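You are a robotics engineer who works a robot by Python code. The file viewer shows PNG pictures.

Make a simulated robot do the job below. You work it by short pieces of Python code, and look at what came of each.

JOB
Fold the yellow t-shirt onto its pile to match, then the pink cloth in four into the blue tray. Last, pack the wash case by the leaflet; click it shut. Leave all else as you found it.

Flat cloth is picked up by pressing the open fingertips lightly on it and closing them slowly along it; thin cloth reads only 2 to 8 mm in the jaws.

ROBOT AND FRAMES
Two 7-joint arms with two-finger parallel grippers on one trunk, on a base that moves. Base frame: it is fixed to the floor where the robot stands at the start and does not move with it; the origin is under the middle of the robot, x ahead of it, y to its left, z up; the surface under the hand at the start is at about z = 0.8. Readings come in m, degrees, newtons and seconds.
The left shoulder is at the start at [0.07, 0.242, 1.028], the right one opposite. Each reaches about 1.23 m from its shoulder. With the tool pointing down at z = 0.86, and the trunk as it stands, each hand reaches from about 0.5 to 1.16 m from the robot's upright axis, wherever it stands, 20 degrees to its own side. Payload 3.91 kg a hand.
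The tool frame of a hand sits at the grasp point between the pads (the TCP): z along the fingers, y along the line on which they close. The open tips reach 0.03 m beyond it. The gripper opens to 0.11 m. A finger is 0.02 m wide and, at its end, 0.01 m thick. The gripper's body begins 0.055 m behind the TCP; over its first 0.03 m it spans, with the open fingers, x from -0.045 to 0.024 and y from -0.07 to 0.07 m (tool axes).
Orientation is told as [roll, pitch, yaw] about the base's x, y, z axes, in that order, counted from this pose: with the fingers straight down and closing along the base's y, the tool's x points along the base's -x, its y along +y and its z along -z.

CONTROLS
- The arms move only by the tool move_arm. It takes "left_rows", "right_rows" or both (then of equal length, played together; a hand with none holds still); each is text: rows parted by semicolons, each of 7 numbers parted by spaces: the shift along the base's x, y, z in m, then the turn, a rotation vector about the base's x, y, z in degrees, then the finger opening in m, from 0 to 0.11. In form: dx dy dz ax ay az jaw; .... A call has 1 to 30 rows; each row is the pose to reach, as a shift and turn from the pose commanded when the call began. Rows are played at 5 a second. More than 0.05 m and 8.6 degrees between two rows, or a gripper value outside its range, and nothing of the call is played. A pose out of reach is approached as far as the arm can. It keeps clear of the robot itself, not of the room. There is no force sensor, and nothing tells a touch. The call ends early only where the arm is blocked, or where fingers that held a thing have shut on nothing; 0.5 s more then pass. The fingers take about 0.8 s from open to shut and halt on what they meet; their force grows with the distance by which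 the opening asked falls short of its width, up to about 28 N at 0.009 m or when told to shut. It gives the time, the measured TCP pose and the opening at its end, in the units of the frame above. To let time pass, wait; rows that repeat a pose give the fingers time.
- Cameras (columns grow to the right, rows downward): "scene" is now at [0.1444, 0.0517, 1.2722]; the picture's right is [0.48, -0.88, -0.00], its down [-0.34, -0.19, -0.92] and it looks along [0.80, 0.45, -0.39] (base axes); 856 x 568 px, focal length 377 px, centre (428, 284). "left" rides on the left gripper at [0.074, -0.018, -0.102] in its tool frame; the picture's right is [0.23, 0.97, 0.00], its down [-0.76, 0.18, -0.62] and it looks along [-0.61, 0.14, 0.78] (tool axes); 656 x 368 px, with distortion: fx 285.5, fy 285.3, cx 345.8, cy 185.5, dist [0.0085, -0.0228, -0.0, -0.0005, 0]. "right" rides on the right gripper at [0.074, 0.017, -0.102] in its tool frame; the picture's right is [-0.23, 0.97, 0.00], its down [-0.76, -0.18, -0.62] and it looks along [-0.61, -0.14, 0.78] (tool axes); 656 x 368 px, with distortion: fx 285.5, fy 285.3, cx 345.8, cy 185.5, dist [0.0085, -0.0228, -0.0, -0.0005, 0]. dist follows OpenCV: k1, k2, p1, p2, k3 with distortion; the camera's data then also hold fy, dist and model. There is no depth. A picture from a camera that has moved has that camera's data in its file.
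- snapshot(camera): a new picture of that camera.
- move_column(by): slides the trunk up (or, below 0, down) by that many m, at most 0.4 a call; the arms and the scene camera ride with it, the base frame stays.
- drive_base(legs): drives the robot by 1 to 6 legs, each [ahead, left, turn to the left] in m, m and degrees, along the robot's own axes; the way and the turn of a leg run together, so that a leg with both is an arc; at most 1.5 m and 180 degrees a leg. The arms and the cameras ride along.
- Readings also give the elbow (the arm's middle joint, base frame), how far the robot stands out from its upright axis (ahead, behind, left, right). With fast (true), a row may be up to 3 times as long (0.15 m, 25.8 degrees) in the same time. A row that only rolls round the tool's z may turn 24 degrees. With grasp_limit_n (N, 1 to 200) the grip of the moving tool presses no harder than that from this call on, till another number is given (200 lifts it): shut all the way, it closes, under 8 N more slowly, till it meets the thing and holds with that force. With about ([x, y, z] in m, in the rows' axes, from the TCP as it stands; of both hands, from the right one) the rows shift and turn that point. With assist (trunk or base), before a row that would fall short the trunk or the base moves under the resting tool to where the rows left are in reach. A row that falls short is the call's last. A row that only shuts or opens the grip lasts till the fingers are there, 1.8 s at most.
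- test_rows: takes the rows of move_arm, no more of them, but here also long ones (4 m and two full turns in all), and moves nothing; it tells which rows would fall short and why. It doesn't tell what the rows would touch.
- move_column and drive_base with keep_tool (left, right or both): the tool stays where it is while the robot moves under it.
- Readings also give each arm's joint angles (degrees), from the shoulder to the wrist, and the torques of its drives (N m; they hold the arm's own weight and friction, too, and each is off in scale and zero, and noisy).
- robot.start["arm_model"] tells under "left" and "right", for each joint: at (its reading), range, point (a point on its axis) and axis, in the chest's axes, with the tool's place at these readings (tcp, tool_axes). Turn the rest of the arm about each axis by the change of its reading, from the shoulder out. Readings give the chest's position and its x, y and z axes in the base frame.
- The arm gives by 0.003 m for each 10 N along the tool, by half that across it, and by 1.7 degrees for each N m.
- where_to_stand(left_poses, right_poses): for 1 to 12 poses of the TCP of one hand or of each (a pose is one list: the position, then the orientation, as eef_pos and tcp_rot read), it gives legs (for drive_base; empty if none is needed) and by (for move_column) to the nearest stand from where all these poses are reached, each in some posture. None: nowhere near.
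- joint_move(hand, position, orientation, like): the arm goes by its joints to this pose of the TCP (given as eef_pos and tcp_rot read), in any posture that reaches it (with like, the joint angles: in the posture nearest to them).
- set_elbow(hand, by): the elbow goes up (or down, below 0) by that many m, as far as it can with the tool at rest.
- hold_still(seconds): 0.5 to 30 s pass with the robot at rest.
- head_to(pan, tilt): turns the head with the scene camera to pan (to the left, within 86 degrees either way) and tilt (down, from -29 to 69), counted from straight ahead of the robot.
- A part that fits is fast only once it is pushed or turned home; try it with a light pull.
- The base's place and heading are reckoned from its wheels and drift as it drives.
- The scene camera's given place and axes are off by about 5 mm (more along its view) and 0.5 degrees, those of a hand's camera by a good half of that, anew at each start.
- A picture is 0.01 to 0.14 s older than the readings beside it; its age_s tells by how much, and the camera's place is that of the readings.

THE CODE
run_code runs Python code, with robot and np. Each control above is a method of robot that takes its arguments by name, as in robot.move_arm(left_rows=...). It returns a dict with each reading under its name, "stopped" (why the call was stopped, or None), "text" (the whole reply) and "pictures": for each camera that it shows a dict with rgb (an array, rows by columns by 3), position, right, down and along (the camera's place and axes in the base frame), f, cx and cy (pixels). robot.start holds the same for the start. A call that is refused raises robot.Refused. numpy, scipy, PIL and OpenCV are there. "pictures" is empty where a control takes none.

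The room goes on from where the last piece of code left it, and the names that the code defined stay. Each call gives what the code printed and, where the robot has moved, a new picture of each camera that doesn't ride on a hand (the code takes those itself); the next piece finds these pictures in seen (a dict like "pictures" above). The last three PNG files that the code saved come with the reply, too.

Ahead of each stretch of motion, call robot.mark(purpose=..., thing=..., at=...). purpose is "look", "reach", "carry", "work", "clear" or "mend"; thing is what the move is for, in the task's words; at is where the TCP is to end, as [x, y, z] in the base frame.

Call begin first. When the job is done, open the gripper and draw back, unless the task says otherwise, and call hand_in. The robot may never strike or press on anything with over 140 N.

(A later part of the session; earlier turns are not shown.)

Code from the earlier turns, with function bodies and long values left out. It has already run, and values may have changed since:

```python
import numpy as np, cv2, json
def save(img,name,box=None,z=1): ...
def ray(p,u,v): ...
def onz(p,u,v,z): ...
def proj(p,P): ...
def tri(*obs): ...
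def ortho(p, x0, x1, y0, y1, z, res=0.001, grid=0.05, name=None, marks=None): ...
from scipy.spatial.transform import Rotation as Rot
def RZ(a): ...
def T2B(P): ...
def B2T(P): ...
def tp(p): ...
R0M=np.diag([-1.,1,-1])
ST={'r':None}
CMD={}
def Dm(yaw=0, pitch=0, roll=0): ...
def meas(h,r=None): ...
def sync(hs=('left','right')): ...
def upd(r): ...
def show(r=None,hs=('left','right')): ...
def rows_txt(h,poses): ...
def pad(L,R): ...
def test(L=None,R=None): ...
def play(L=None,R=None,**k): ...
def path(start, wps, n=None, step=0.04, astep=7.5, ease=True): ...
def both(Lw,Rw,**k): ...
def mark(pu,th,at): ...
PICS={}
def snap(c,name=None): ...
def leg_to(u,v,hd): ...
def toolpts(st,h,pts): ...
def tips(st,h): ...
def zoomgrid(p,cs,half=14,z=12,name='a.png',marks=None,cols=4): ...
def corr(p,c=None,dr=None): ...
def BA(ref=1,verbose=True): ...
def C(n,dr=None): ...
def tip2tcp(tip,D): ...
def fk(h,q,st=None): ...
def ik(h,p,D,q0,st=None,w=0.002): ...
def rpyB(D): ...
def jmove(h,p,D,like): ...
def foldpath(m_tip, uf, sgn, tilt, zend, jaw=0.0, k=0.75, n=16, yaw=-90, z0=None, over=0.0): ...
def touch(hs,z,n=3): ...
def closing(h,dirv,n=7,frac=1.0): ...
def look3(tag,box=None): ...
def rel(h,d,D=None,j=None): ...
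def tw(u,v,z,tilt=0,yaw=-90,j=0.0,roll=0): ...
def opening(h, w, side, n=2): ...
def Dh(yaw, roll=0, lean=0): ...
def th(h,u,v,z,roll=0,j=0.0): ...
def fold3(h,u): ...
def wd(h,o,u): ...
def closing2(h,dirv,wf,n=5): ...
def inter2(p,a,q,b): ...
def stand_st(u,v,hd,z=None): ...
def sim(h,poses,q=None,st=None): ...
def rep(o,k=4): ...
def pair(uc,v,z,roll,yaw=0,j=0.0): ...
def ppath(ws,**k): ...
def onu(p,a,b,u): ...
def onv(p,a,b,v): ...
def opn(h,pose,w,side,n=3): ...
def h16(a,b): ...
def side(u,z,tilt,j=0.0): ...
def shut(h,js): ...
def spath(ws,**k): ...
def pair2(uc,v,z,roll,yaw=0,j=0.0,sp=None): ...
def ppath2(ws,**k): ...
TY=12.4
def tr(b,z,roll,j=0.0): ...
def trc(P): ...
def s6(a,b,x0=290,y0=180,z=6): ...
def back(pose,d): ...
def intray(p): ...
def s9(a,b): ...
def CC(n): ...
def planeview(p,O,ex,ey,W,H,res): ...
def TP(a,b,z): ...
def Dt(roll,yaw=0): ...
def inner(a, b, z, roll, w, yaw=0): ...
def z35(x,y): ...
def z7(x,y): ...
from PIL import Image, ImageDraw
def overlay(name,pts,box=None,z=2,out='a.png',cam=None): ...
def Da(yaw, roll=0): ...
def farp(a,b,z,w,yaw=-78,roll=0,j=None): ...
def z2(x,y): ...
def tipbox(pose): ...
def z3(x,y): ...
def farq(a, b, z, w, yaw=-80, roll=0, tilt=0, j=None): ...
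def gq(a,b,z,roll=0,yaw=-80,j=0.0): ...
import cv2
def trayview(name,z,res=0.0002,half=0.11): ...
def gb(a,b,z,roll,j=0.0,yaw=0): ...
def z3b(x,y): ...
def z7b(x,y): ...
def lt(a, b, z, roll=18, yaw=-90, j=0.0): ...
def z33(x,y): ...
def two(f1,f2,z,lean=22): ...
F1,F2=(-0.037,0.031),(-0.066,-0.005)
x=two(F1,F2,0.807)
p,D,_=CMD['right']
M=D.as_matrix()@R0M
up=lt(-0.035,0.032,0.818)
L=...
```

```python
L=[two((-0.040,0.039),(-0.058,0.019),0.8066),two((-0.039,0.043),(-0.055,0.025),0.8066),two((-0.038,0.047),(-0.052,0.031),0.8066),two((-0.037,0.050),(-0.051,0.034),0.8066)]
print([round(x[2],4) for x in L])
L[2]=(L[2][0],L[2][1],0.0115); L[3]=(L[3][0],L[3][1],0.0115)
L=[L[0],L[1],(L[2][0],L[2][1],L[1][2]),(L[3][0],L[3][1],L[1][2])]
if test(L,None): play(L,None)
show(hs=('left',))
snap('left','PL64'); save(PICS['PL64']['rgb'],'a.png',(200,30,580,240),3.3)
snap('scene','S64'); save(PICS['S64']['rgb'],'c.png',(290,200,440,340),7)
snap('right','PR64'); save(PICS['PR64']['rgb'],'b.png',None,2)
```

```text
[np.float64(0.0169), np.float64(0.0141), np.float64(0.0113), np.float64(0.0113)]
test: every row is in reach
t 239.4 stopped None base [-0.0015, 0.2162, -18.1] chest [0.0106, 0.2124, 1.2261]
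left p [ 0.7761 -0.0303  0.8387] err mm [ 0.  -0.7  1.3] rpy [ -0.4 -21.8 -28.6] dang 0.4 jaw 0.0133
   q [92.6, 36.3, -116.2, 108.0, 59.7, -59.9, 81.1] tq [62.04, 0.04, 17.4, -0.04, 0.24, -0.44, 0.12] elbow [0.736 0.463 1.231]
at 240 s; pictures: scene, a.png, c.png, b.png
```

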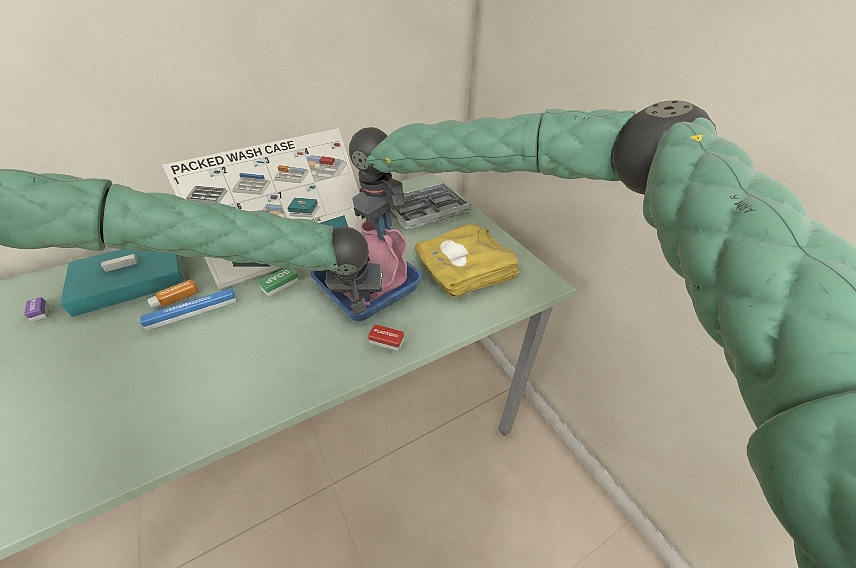

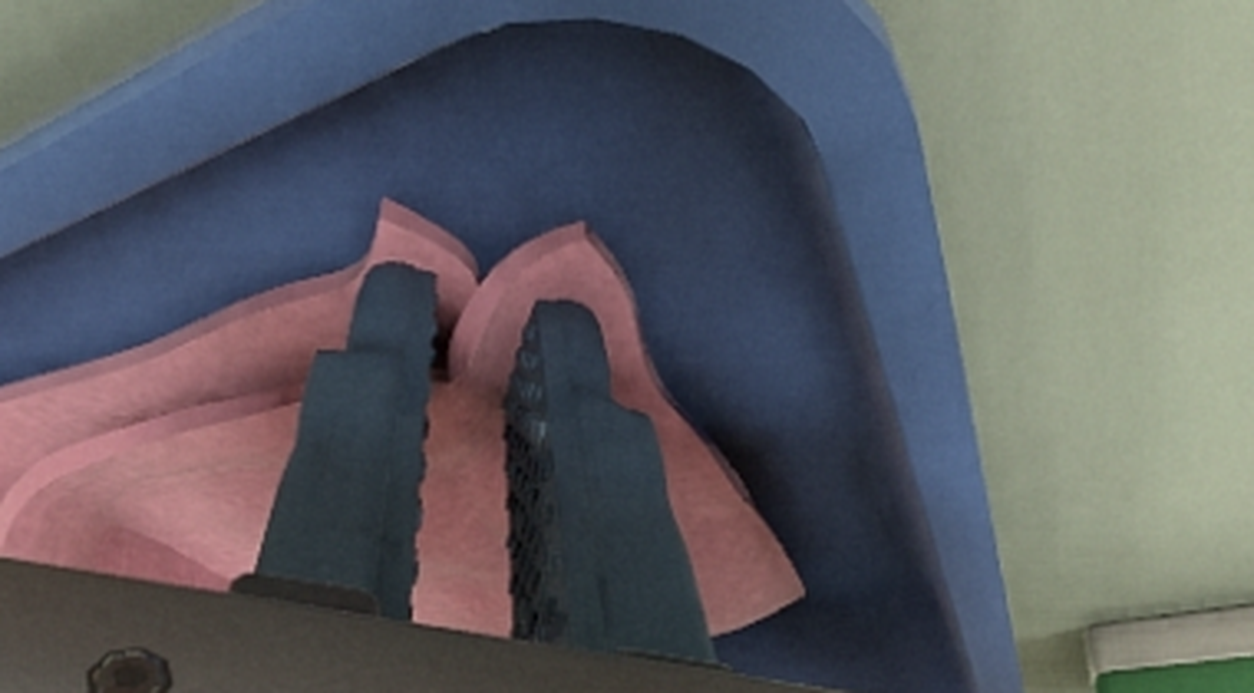

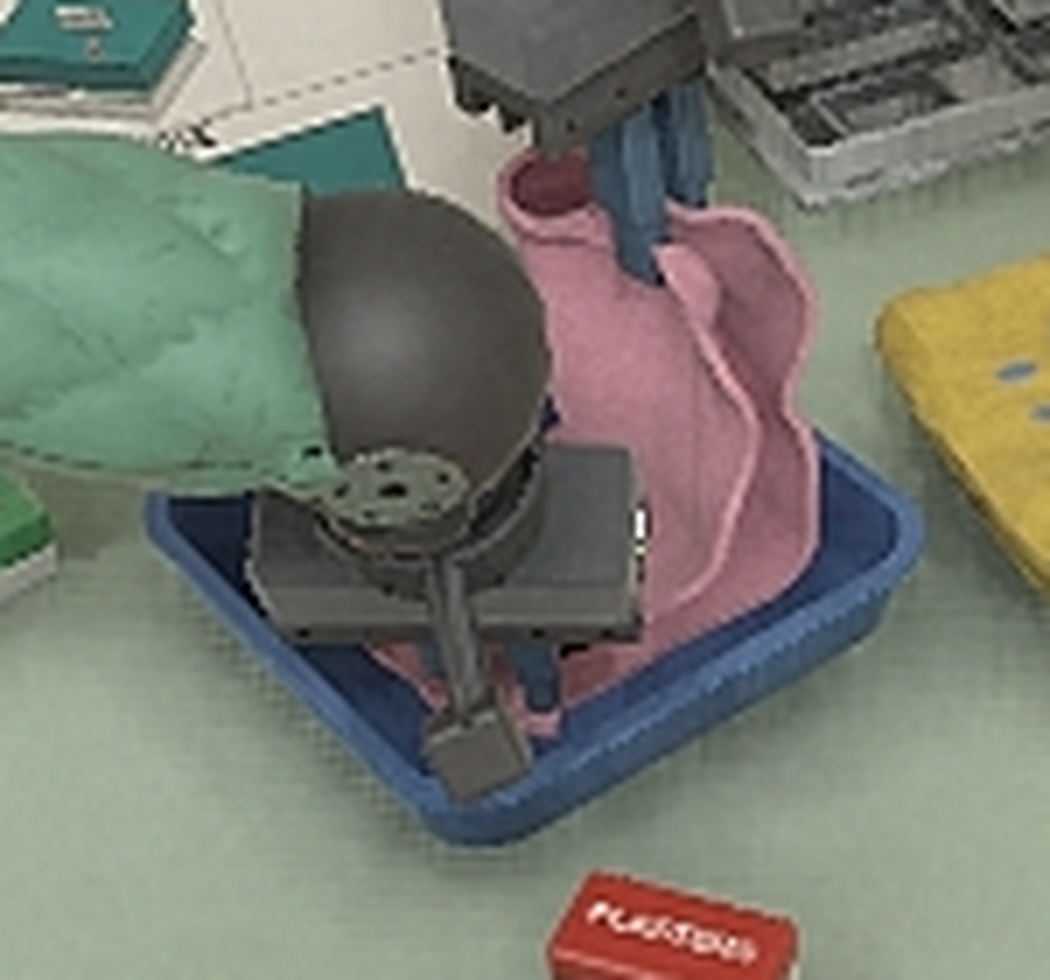

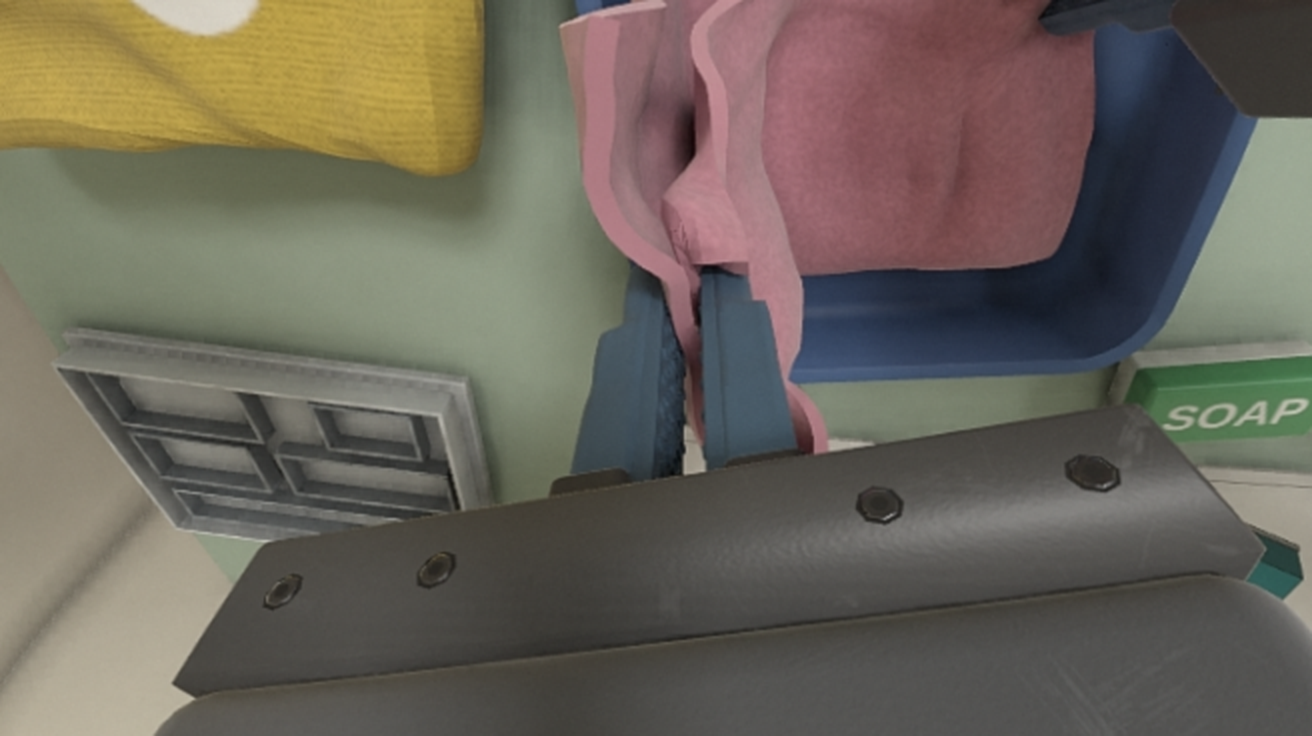

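```python
p,D,j=CMD['left']; M=D.as_matrix()@R0M
piv=p+M@np.array([0.008,-(0.0133/2+0.006),0.03]); print(trc(piv))
ax=np.cross([0,0,1.0],M[:,1]); ax/=np.linalg.norm(ax)
def rotabout(pose,piv,rv):
    p,D,j=pose; Q=Rot.from_rotvec(rv); return (piv+Q.apply(p-piv),Q*D,j)
L=[rotabout(CMD['left'],piv,-ax*np.radians(t)) for t in (6,12,17)]
print(np.round([trc(P) for P in tipbox(L[-1])],3))
M=L[-1][1].as_matrix()@R0M
for nm,q in [('body',(-0.048,-0.07,-0.055)),('body',(0.024,-0.07,-0.055)),('body',(-0.048,-0.07,-0.11)),('cam',(0.1,-0.018,-0.1)),('flange',(0,0,-0.18)),('wrist',(0,0,-0.25))]: print(nm,trc(L[-1][0]+M@np.array(q)).round(3))
R=[CMD['right']]*2+path(CMD['right'],[gb(0.006,-0.080,0.930,5,yaw=5)],n=5)
if test(L,R): play(L,R)
show()
snap('left','PL65'); save(PICS['PL65']['rgb'],'a.png',(200,30,580,240),3.3)
snap('scene','S65'); save(PICS['S65']['rgb'],'c.png',(290,200,440,340),7)
snap('right','PR65'); save(PICS['PR65']['rgb'],'b.png',None,2)
```

```text
[-0.0523  0.0325  0.8066]
[[-0.029  0.034  0.819]
 [-0.022  0.041  0.822]
 [-0.041  0.048  0.812]
 [-0.035  0.055  0.815]
 [-0.038  0.024  0.815]
 [-0.044  0.017  0.812]
 [-0.05   0.038  0.808]
 [-0.056  0.031  0.805]]
body [-0.092 -0.044  0.885]
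body [-0.138  0.006  0.86 ]
body [-0.118 -0.042  0.934]
cam [-0.173  0.098  0.887]
flange [-0.136  0.045  0.999]
wrist [-0.168  0.048  1.061]
test: every row is in reach
t 241.2 stopped None base [-0.0015, 0.2162, -18.1] chest [0.0105, 0.2117, 1.2306]
left p [ 0.7709 -0.0384  0.841 ] err mm [-0.6 -0.4  1.2] rpy [ 18.1 -21.  -35.3] dang 0.2 jaw 0.0129
   q [95.0, 28.5, -120.4, 106.0, 59.0, -74.0, 82.0] tq [64.31, -1.98, 15.5, 1.04, 0.33, -0.15, 0.02] elbow [0.738 0.391 1.255]
right p [ 0.854  -0.1371  0.9589] err mm [ 0.3  0.3 -1. ] rpy [-4.7  0.2 17.2] dang 0.4 jaw 0.0068
   q [94.0, 15.0, -104.5, 76.8, -88.1, 79.1, -161.7] tq [56.84, 0.43, 13.25, -0.73, -0.02, -0.01, 0.02] elbow [ 0.414 -0.364  1.26 ]
at 241 s; pictures: scene, a.png, c.png, b.png
```

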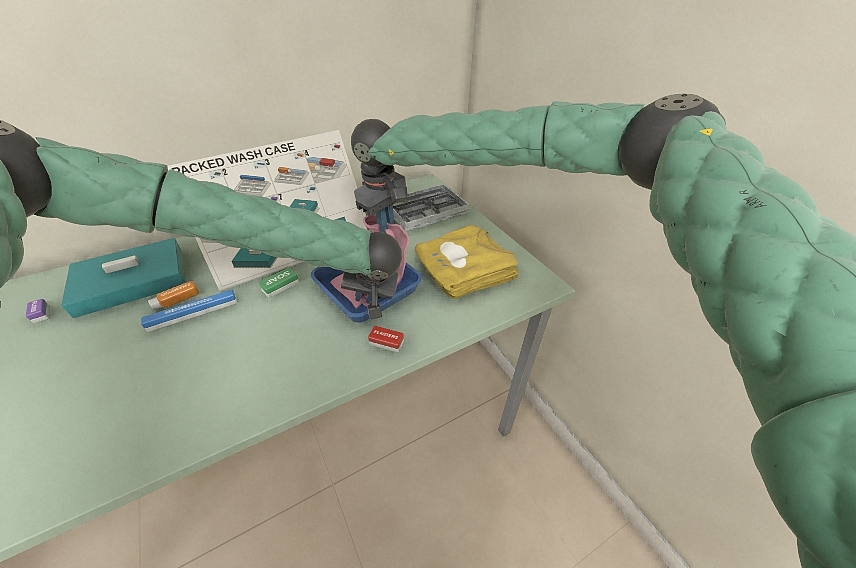

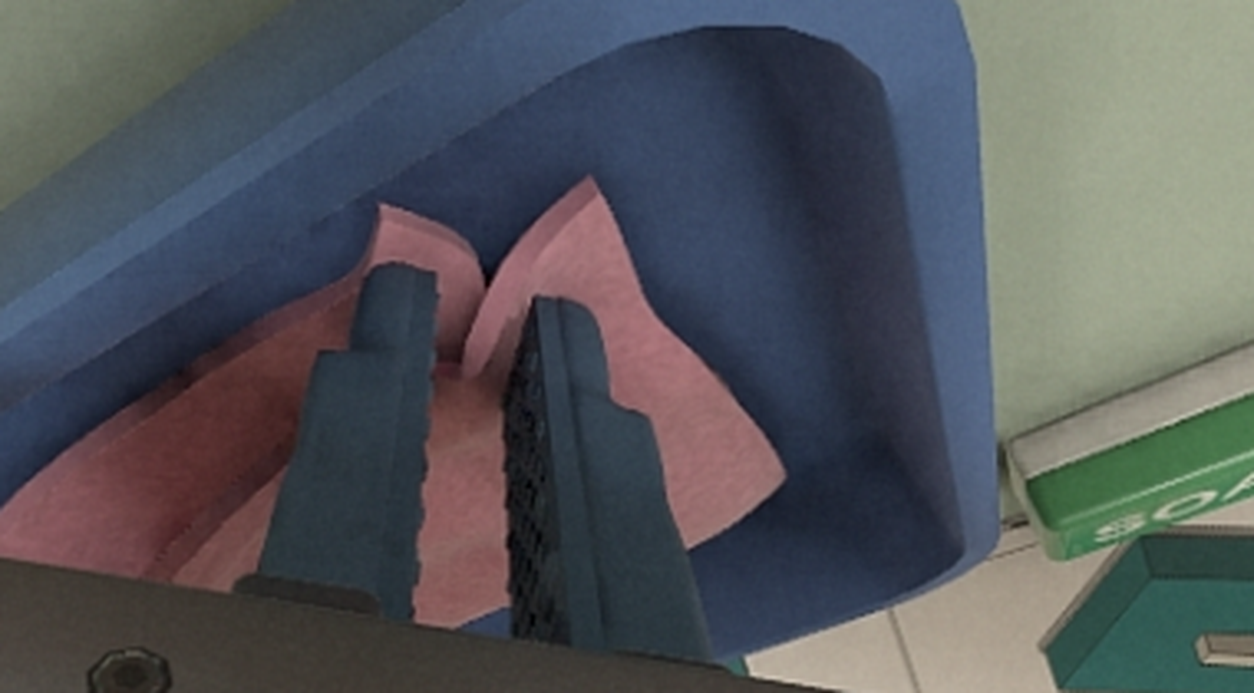

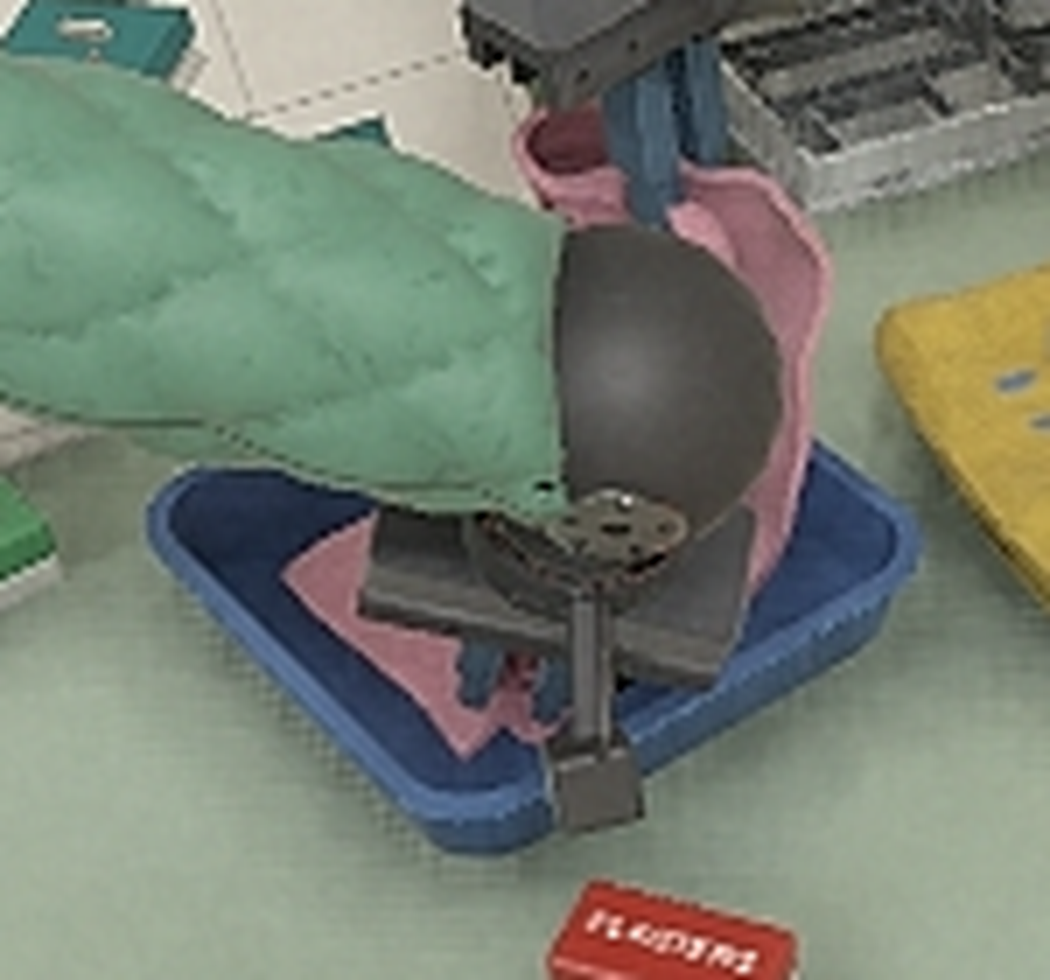

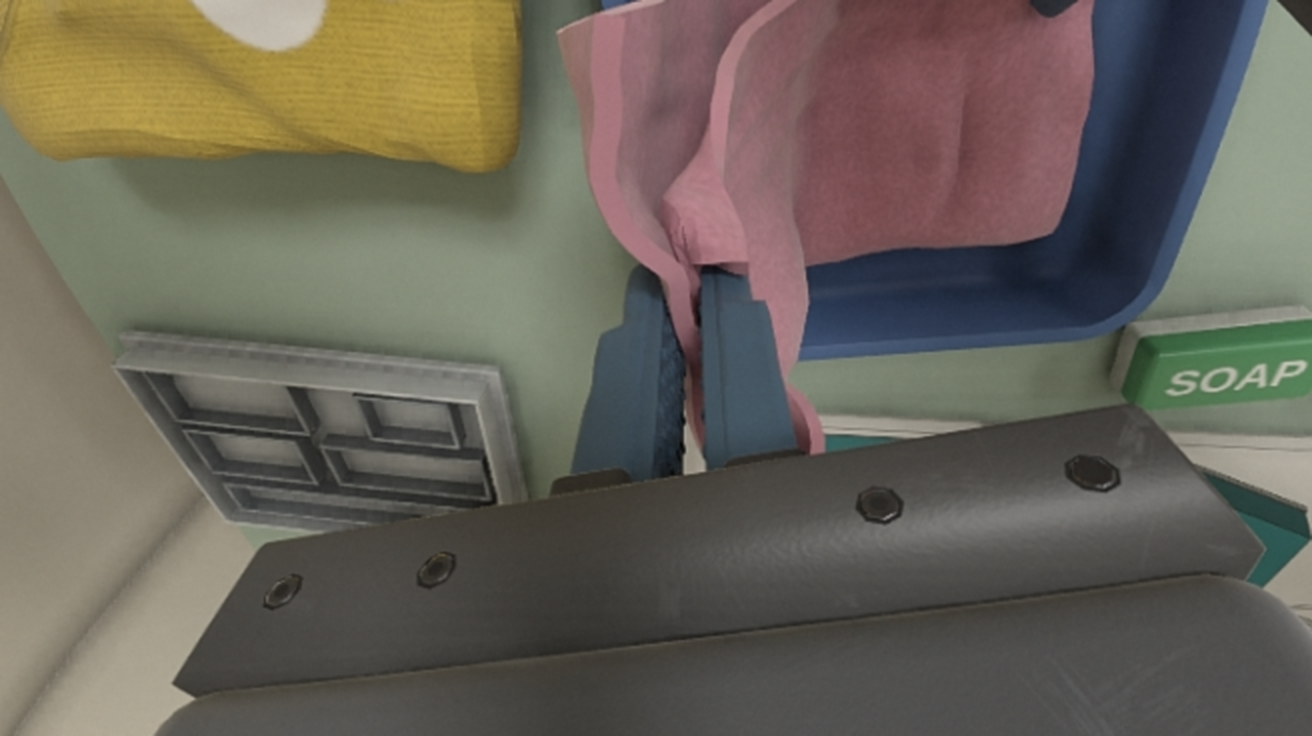

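```python
p,D,j=CMD['left']
L=path(CMD['left'],[(p+np.array([-0.008,0.006,0.03]),D,0.014),(TP(-0.06,0.11,0.93),Dh(-50,10,-10),0.03),(np.array([0.88,0.30,0.975]),Dm(-90),0.06)])
print(len(L))
if test(L,None):
    mark('clear','pink cloth',L[-1][0]); play(L,None)
show()
snap('scene','S66'); save(PICS['S66']['rgb'],'c.png',(290,200,440,340),7)
snap('right','PR66'); save(PICS['PR66']['rgb'],'b.png',None,2)
trayview('S66',0.809,0.00025).save('a.png')
```

```text
15
test: every row is in reach
t 244.8 stopped None base [-0.0015, 0.2162, -18.1] chest [0.0106, 0.2154, 1.2273]
left p [0.8794 0.301  0.9745] err mm [-0.6  1.  -0.5] rpy [  0.    0.1 -90. ] dang 0.1 jaw 0.0604
   q [109.5, 65.8, -120.4, 107.0, 93.5, -75.6, -25.2] tq [49.55, -18.7, 23.46, -1.23, 0.23, -0.25, -0.22] elbow [0.626 0.724 1.294]
right p [ 0.8542 -0.1374  0.9593] err mm [ 0.5 -0.1 -0.6] rpy [-4.7  0.2 17.2] dang 0.4 jaw 0.0068
   q [94.2, 15.3, -104.4, 76.9, -87.9, 79.2, -162.0] tq [53.64, 3.33, 15.13, -2.2, -0.01, -0.08, 0.09] elbow [ 0.413 -0.366  1.258]
at 245 s; pictures: scene, c.png, b.png, a.png
```

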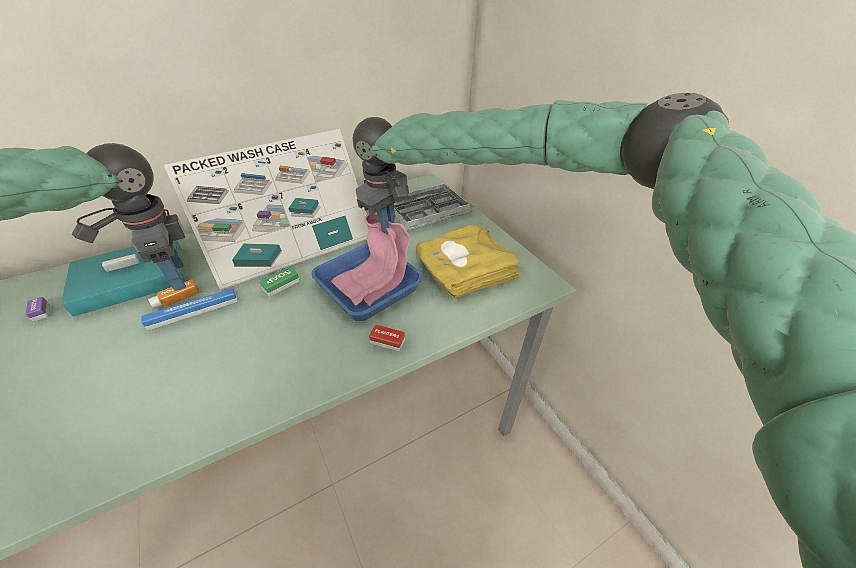

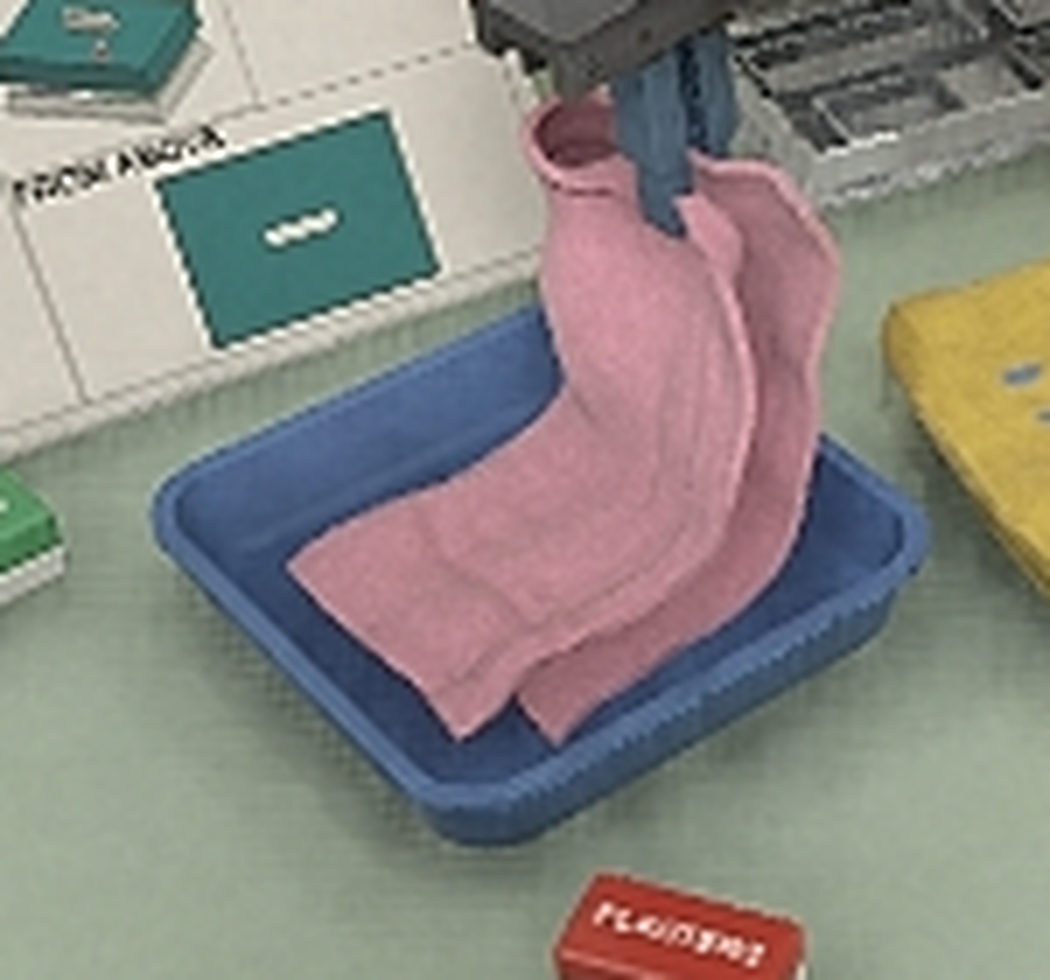

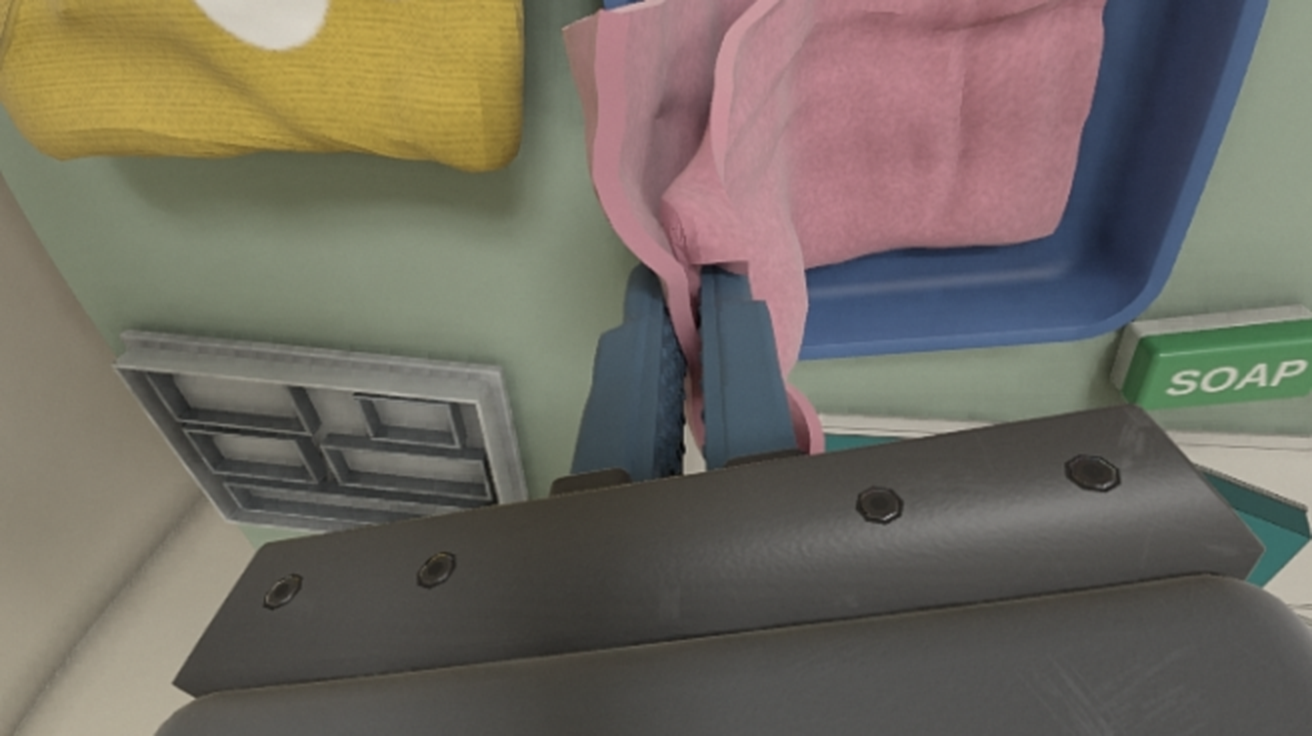

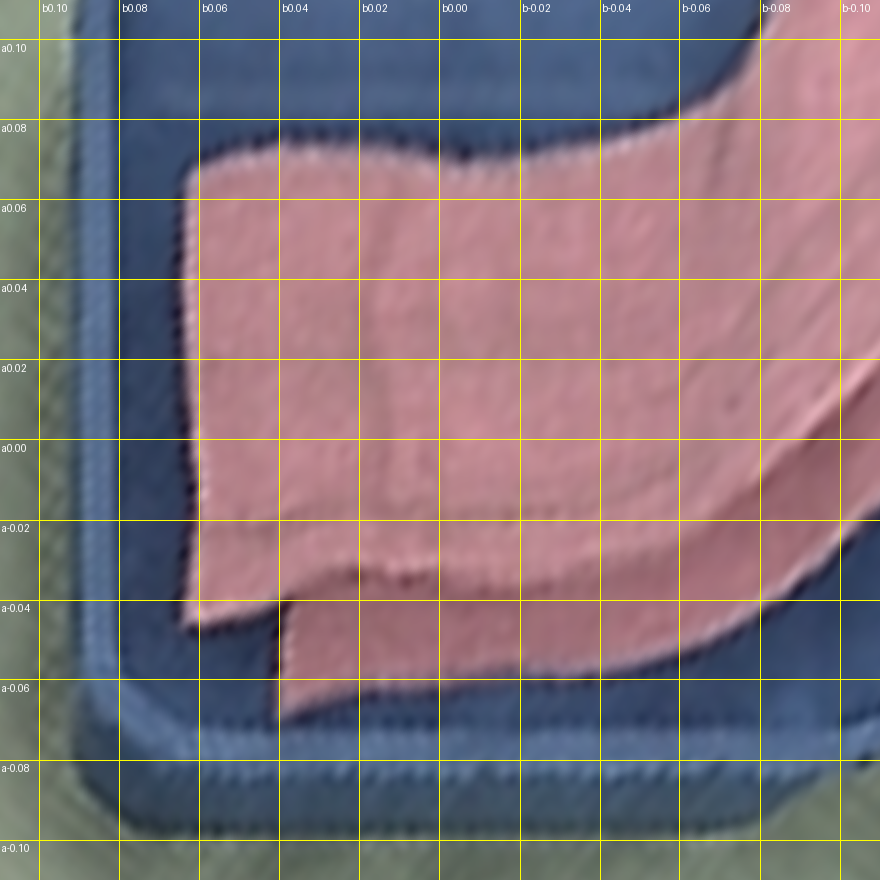

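```python
R=path(CMD['right'],[gb(0.002,-0.068,0.912,12,yaw=4),gb(-0.002,-0.038,0.904,25,yaw=3),gb(-0.004,-0.004,0.884,34,yaw=2),gb(-0.005,0.020,0.856,37,yaw=2),gb(-0.005,0.027,0.831,36,yaw=2)],n=15)
rep(sim('right',R))
if test(None,R):
    mark('mend','pink cloth: lay the top half back edge to edge',R[-1][0]); play(None,R)
show(hs=('right',))
snap('right','PR67'); save(PICS['PR67']['rgb'],'a.png',(150,0,550,260),3)
snap('scene','S67'); save(PICS['S67']['rgb'],'c.png',(290,220,440,340),7)
```

```text
[  94.   15. -105.   77.  -89.   79. -161.] 0.0 [ 0.419 -0.363  1.257]
   [  96.   12. -110.   81.  -96.   80. -152.] 0.0 [ 0.433 -0.343  1.268]
   [  97.    5. -116.   84. -105.   85. -140.] 0.0 [ 0.465 -0.289  1.281]
   [  95.    0. -119.   83. -108.   88. -134.] 0.0 [ 0.486 -0.248  1.259]
   [  94.   -0. -119.   82. -109.   87. -134.] 0.0 [ 0.488 -0.245  1.246]
test: every row is in reach
t 248.4 stopped None base [-0.0015, 0.2162, -18.1] chest [0.0106, 0.2168, 1.2274]
right p [ 0.8165 -0.0209  0.8548] err mm [ 0.2 -0.2 -0.5] rpy [-35.7  -0.1  14.1] dang 0.4 jaw 0.0068
   q [94.2, 0.1, -119.2, 82.6, -108.7, 86.2, -132.9] tq [48.46, -0.03, 13.78, -0.36, -0.44, 0.22, 0.02] elbow [ 0.483 -0.246  1.25 ]
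at 249 s; pictures: scene, a.png, c.png
```

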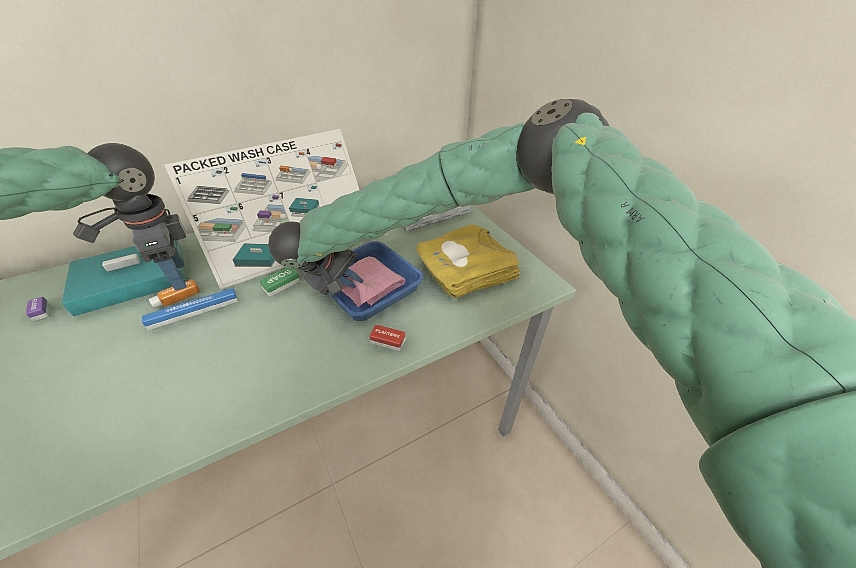

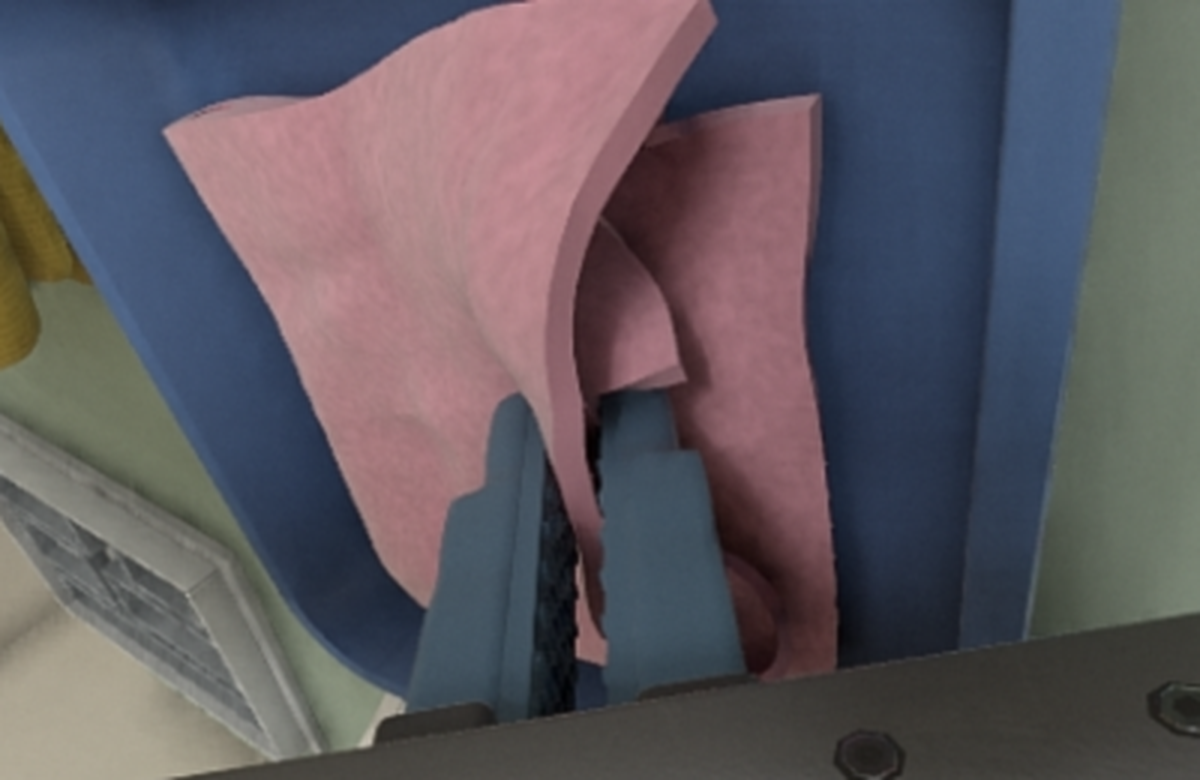

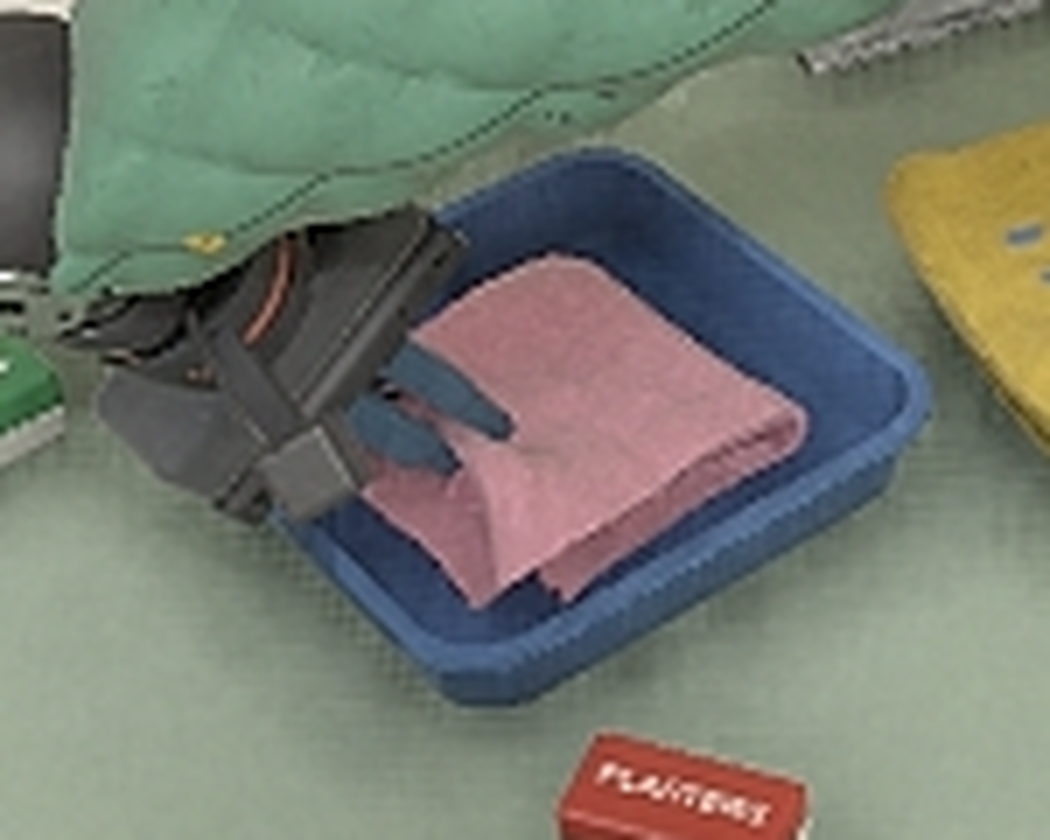

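```python
R=[gb(-0.005,0.0255,0.833,36,j=0.018,yaw=2),gb(-0.005,0.024,0.834,36,j=0.028,yaw=2),gb(-0.005,0.024,0.834,36,j=0.028,yaw=2)]
R+=path(R[-1],[gb(-0.005,0.040,0.842,35,j=0.028,yaw=2),gb(-0.005,0.062,0.864,30,j=0.028,yaw=2),gb(-0.008,0.070,0.895,18,j=0.028,yaw=-4)],n=8)
for x in R[2::2]: print(np.round([trc(P) for P in tipbox(x)],3)[[1,4]].tolist())
if test(None,R):
    mark('clear','pink cloth',R[-1][0]); play(None,R)
show(hs=('right',))
snap('right','PR68'); save(PICS['PR68']['rgb'],'a.png',(100,0,500,260),3)
snap('scene','S68'); save(PICS['S68']['rgb'],'c.png',(290,220,440,340),7)
```

```text
[[0.004, 0.044, 0.82], [0.005, 0.013, 0.842]]
[[0.004, 0.064, 0.831], [0.005, 0.033, 0.853]]
[[0.004, 0.085, 0.859], [0.004, 0.051, 0.877]]
[[0.003, 0.09, 0.879], [0.002, 0.055, 0.893]]
[[0.004, 0.092, 0.888], [0.001, 0.056, 0.899]]
test: every row is in reach
t 251.1 stopped None base [-0.0015, 0.2162, -18.1] chest [0.0105, 0.2162, 1.2273]
right p [0.8071 0.013  0.9228] err mm [-0.1  0.2 -0.7] rpy [-17.9  -0.2   8.2] dang 0.3 jaw 0.0277
   q [94.6, 4.8, -108.6, 84.9, -97.0, 84.7, -133.2] tq [50.45, 1.54, 13.66, -1.95, 0.21, 0.06, 0.01] elbow [ 0.465 -0.283  1.26 ]
at 251 s; pictures: scene, a.png, c.png
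```

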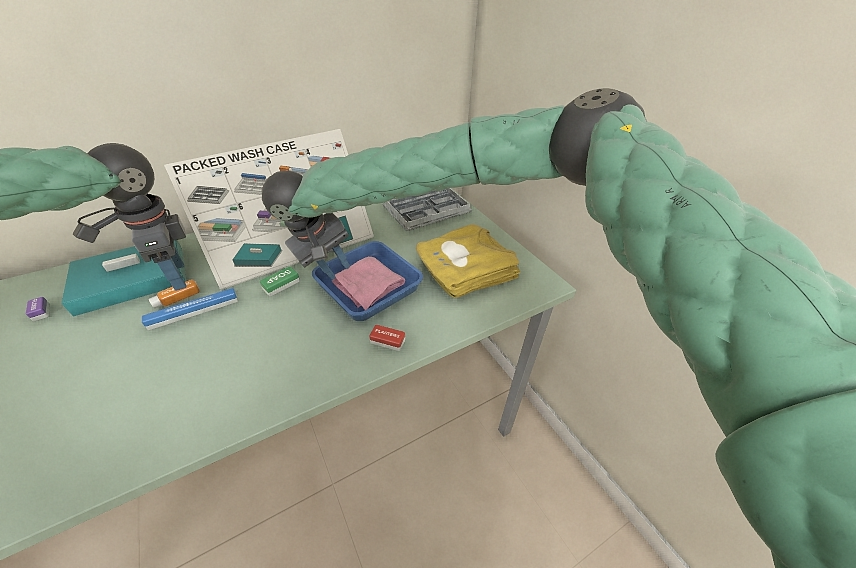

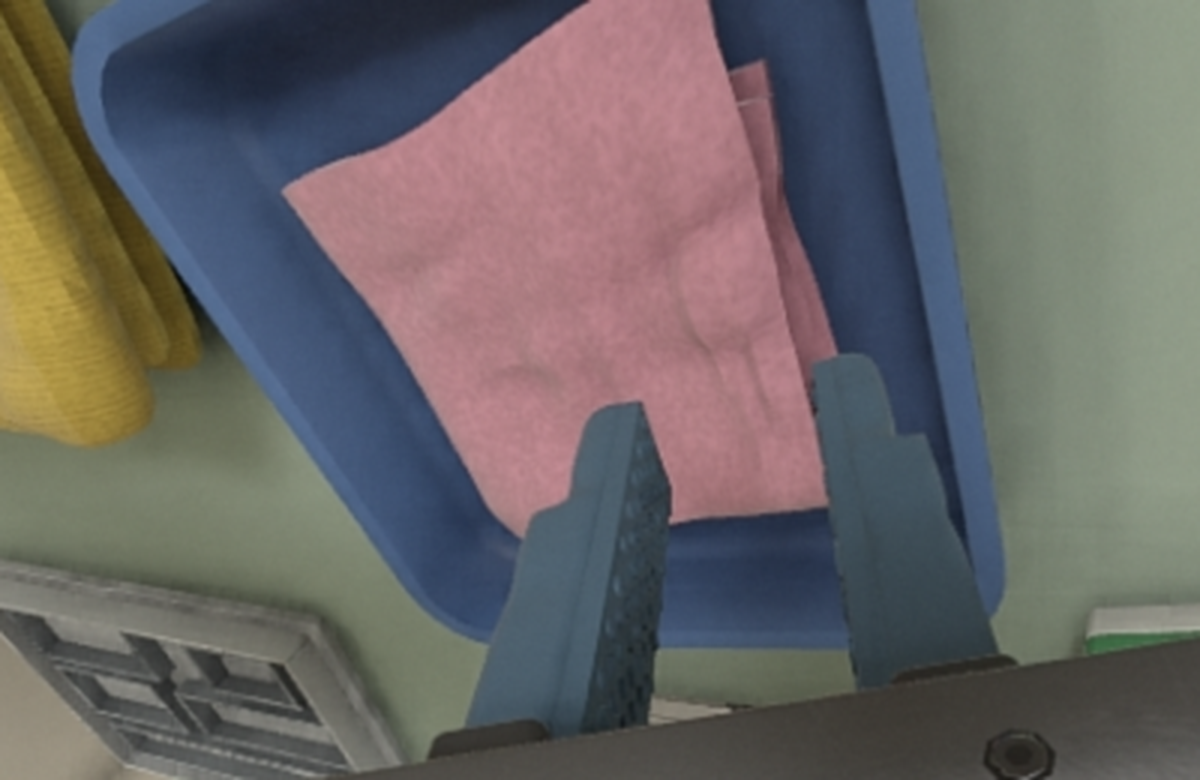

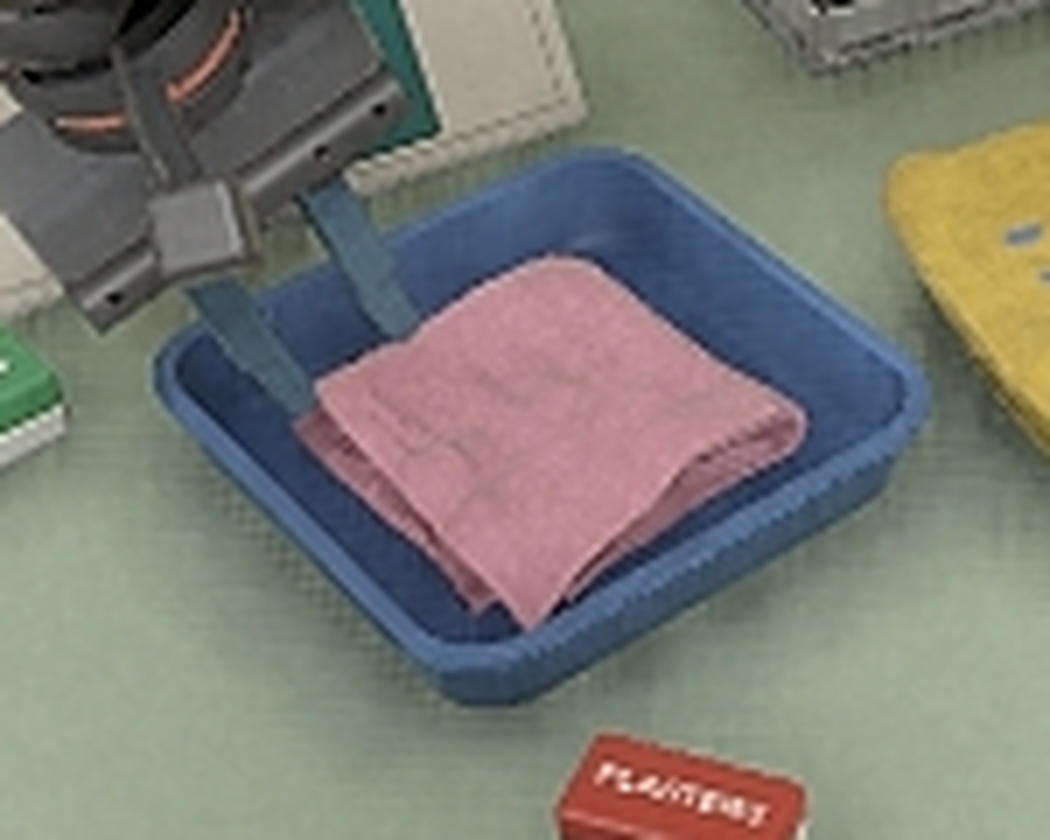

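```python
def topview(name,u0,u1,v0,v1,z,res=0.0003,grid=0.02,cam=None):
    p=cam or C(name); nu=int((u1-u0)/res); nv=int((v1-v0)/res)
    uu=u1-(np.arange(nu)+0.5)*res; vv=v1-(np.arange(nv)+0.5)*res
    U,V=np.meshgrid(uu,vv,indexing='ij'); P=np.stack([U,V,np.full_like(U,z)],-1).reshape(-1,3)
    q=np.array(proj(p,P)).reshape(nu,nv,2).astype(np.float32)
    im=Image.fromarray(cv2.remap(PICS[name]['rgb'],q[...,0],q[...,1],cv2.INTER_CUBIC)); d=ImageDraw.Draw(im)
    if grid:
        for t in np.arange(np.ceil(u0/grid)*grid,u1,grid):
            k=(u1-t)/res; d.line([0,k,12,k],fill=(255,255,0)); d.text((14,k-5),'%.2f'%t,fill=(255,255,0))
            for s in np.arange(np.ceil(v0/grid)*grid,v1,grid):
                m=(v1-s)/res; d.line([m-2,k,m+2,k],fill=(255,255,0)); d.line([m,k-2,m,k+2],fill=(255,255,0))
        for s in np.arange(np.ceil(v0/grid)*grid,v1,grid):
            m=(v1-s)/res; d.text((m-12,2),'%.2f'%s,fill=(255,255,0))
    return im
topview('PR58',0.95,1.17,-0.50,-0.22,0.826,0.00025).save('a.png')
save(PICS['S66']['rgb'],'b.png',(155,120,385,300),5.5)
print(robot.start['arm_model']['left'].keys() if isinstance(robot.start['arm_model']['left'],dict) else '')
am=robot.start['arm_model']['left']
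print(am)
print({k:v for k,v in ST.items() if k not in('pictures','text')} if 'ST' in globals() else '')
print(list(PICS.keys()))
```

```text
dict_keys(['at', 'range', 'point', 'axis', 'slides', 'tcp', 'tool_axes'])
{'at': [8.06, 84.74, 14.41, 103.55, 89.68, -112.66, 13.44], 'range': [[-66.0, 170.0], [-23.0, 147.0], [-147.0, 147.0], [2.0, 144.0], [-164.0, 164.0], [-115.0, 115.0], [-172.0, 172.0]], 'point': [[0.0616, 0.1516, 0.0019], [0.0616, 0.2382, 0.0022], [0.0638, 0.3999, -0.0118], [0.1031, 0.7777, -0.0301], [0.2541, 0.7799, 0.0337], [0.557, 0.7077, 0.1689], [0.5579, 0.7082, 0.1139]], 'axis': [[0.0, -1.0, -0.0041], [0.989, -0.0006, 0.1482], [-0.0136, -0.9962, 0.0866], [0.3891, -0.085, -0.9172], [-0.8923, 0.2127, -0.3983], [-0.2268, -0.9739, -0.012], [-0.0164, -0.0085, 0.9998]], 'slides': [False, False, False, False, False, False, False], 'tcp': [0.5602, 0.7093, -0.021], 'tool_axes': [[-0.9998, -0.0056, -0.0165], [-0.0057, 0.9999, 0.0084], [0.0164, 0.0085, -0.9998]]}
{'r': {'stopped': None, 'text': "time: 251.1\nleft_eef_pos: [0.8284, 0.4212, 0.9743]\nleft_tcp_rot: [-0.1, 0.0, -81.9]\nleft_opening: 0.0604\nleft_joint angles: [109.4, 65.7, -120.3, 106.9, 93.6, -75.6, -25.1]\nleft_joint torques: [51.32, -15.59, 20.16, -1.62, 0.18, -0.01, 0.18]\nleft_elbow: [0.519, 0.804, 1.294]\nright_eef_pos: [0.7972, 0.1266, 0.9228]\nright_tcp_rot: [-17.9, -0.2, 16.3]\nright_opening: 0.0277\nright_joint angles: [94.6, 4.8, -108.6, 84.9, -97.0, 84.7, -133.2]\nright_joint torques: [50.45, 1.54, 13.66, -1.95, 0.21, 0.06, 0.01]\nright_elbow: [0.5, -0.215, 1.26]\nright joints allow a turn about the tool's z of: [310.0, -30.0]\ntrunk travel left (down, up): [-0.673, 0.267]\nrobot x, y, heading: [-0.0015, 0.2162, -18.1]\nstands out: [0.83, 0.27, 0.82, 0.33]\nchest position: [0.0105, 0.2162,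 1.2273]\nchest axes: [[0.9509, -0.3093, -0.0101], [0.3093, 0.951, -0.0044], [0.011, 0.0011, 0.9999]]\nhead pan, tilt: [-3.0, 42.0]", 'time': 251.1, 'left_eef_pos': [0.8284, 0.4212, 0.9743], 'left_tcp_rot': [-0.1, 0.0, -81.9], 'left_opening': 0.0604, 'left_joint angles': [109.4, 65.7, -120.3, 106.9, 93.6, -75.6, -25.1], 'left_joint torques': [51.32, -15.59, 20.16, -1.62, 0.18, -0.01, 0.18], 'left_elbow': [0.519, 0.804, 1.294], 'right_eef_pos': [0.7972, 0.1266, 0.9228], 'right_tcp_rot': [-17.9, -0.2, 16.3], 'right_opening': 0.0277, 'right_joint angles': [94.6, 4.8, -108.6, 84.9, -97.0, 84.7, -133.2], 'right_joint torques': [50.45, 1.54, 13.66, -1.95, 0.21, 0.06, 0.01], 'right_elbow': [0.5, -0.215, 1.26], "right joints allow a turn about the tool's z of": [310.0, -30.0], 'trunk travel left (down, up)': [-0.673, 0.267], 'robot x, y, heading': [-0.0015, 0.2162, -18.1], 'stands out': [0.83, 0.27, 0.82, 0.33], 'chest position': [0.0105, 0.2162, 1.2273], 'chest axes': [[0.9509, -0.3093, -0.0101], [0.3093, 0.951, -0.0044], [0.011, 0.0011, 0.9999]], 'head pan, tilt': [-3.0, 42.0], 'pictures': {}}}
['PL1', 'S2', 'PL2', 'PR2', 'S0', 'PL', 'PR', 'S1', 'PL3', 'PR3', 'S3', 'PL4', 'PR4', 'PL5', 'PR5', 'PL6', 'PR6', 'S6', 'PL7', 'PR7', 'S7', 'PL8', 'PR8', 'S8', 'PL9', 'PR9', 'S9', 'S10', 'PL10', 'PL11', 'PR11', 'S11', 'PL12', 'PR12', 'S12', 'PL13', 'PR13', 'S13', 'PL14', 'PR14', 'S14', 'PL15', 'PR15', 'S15', 'PL16', 'PR16', 'S16', 'PL17', 'PR17', 'S17', 'PL18', 'PR18', 'S18', 'PL19', 'PR19', 'S19', 'PL20', 'PR20', 'S20', 'PL21', 'PR21', 'S21', 'PL22', 'PR22', 'S22', 'PL23', 'PR23', 'S23', 'S24', 'PL25', 'PR25', 'S25', 'PL26', 'PR26', 'S26', 'PL27', 'PR27', 'S27', 'PL28', 'PR28', 'S28', 'PL29', 'PR29', 'S29', 'PL30', 'PR30', 'S30', 'PL31', 'PR31', 'S31', 'PL32', 'PR32', 'S32', 'PL33', 'PR33',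 'S33', 'PL34', 'PR34', 'S34', 'PL35', 'PR35', 'S35', 'PL36', 'PR36', 'S36', 'PL37', 'PR37', 'S37', 'PL38', 'PR38', 'S38', 'PL39', 'PR39', 'S39', 'PL40', 'PR40', 'S40', 'PL41', 'PR41', 'S41', 'PL42', 'PR42', 'S42', 'PL43', 'PR43', 'S43', 'PR44', 'PR45', 'S45', 'PL45', 'PR46', 'S46', 'PR47', 'S47', 'PR48', 'PR49', 'S49', 'PR50', 'S50', 'PR51', 'S51', 'PR52', 'S52', 'PR53', 'PR54', 'S54', 'PR55', 'PR56', 'S56', 'PR57', 'S57', 'PR58', 'S58', 'PL59', 'S59', 'PL60', 'PL61', 'S61', 'PR61', 'PL62', 'PL63', 'PL64', 'S64', 'PR64', 'PL65', 'S65', 'PR65', 'S66', 'PR66', 'PR67', 'S67', 'PR68', 'S68']
at 251 s; pictures: a.png, b.png
```

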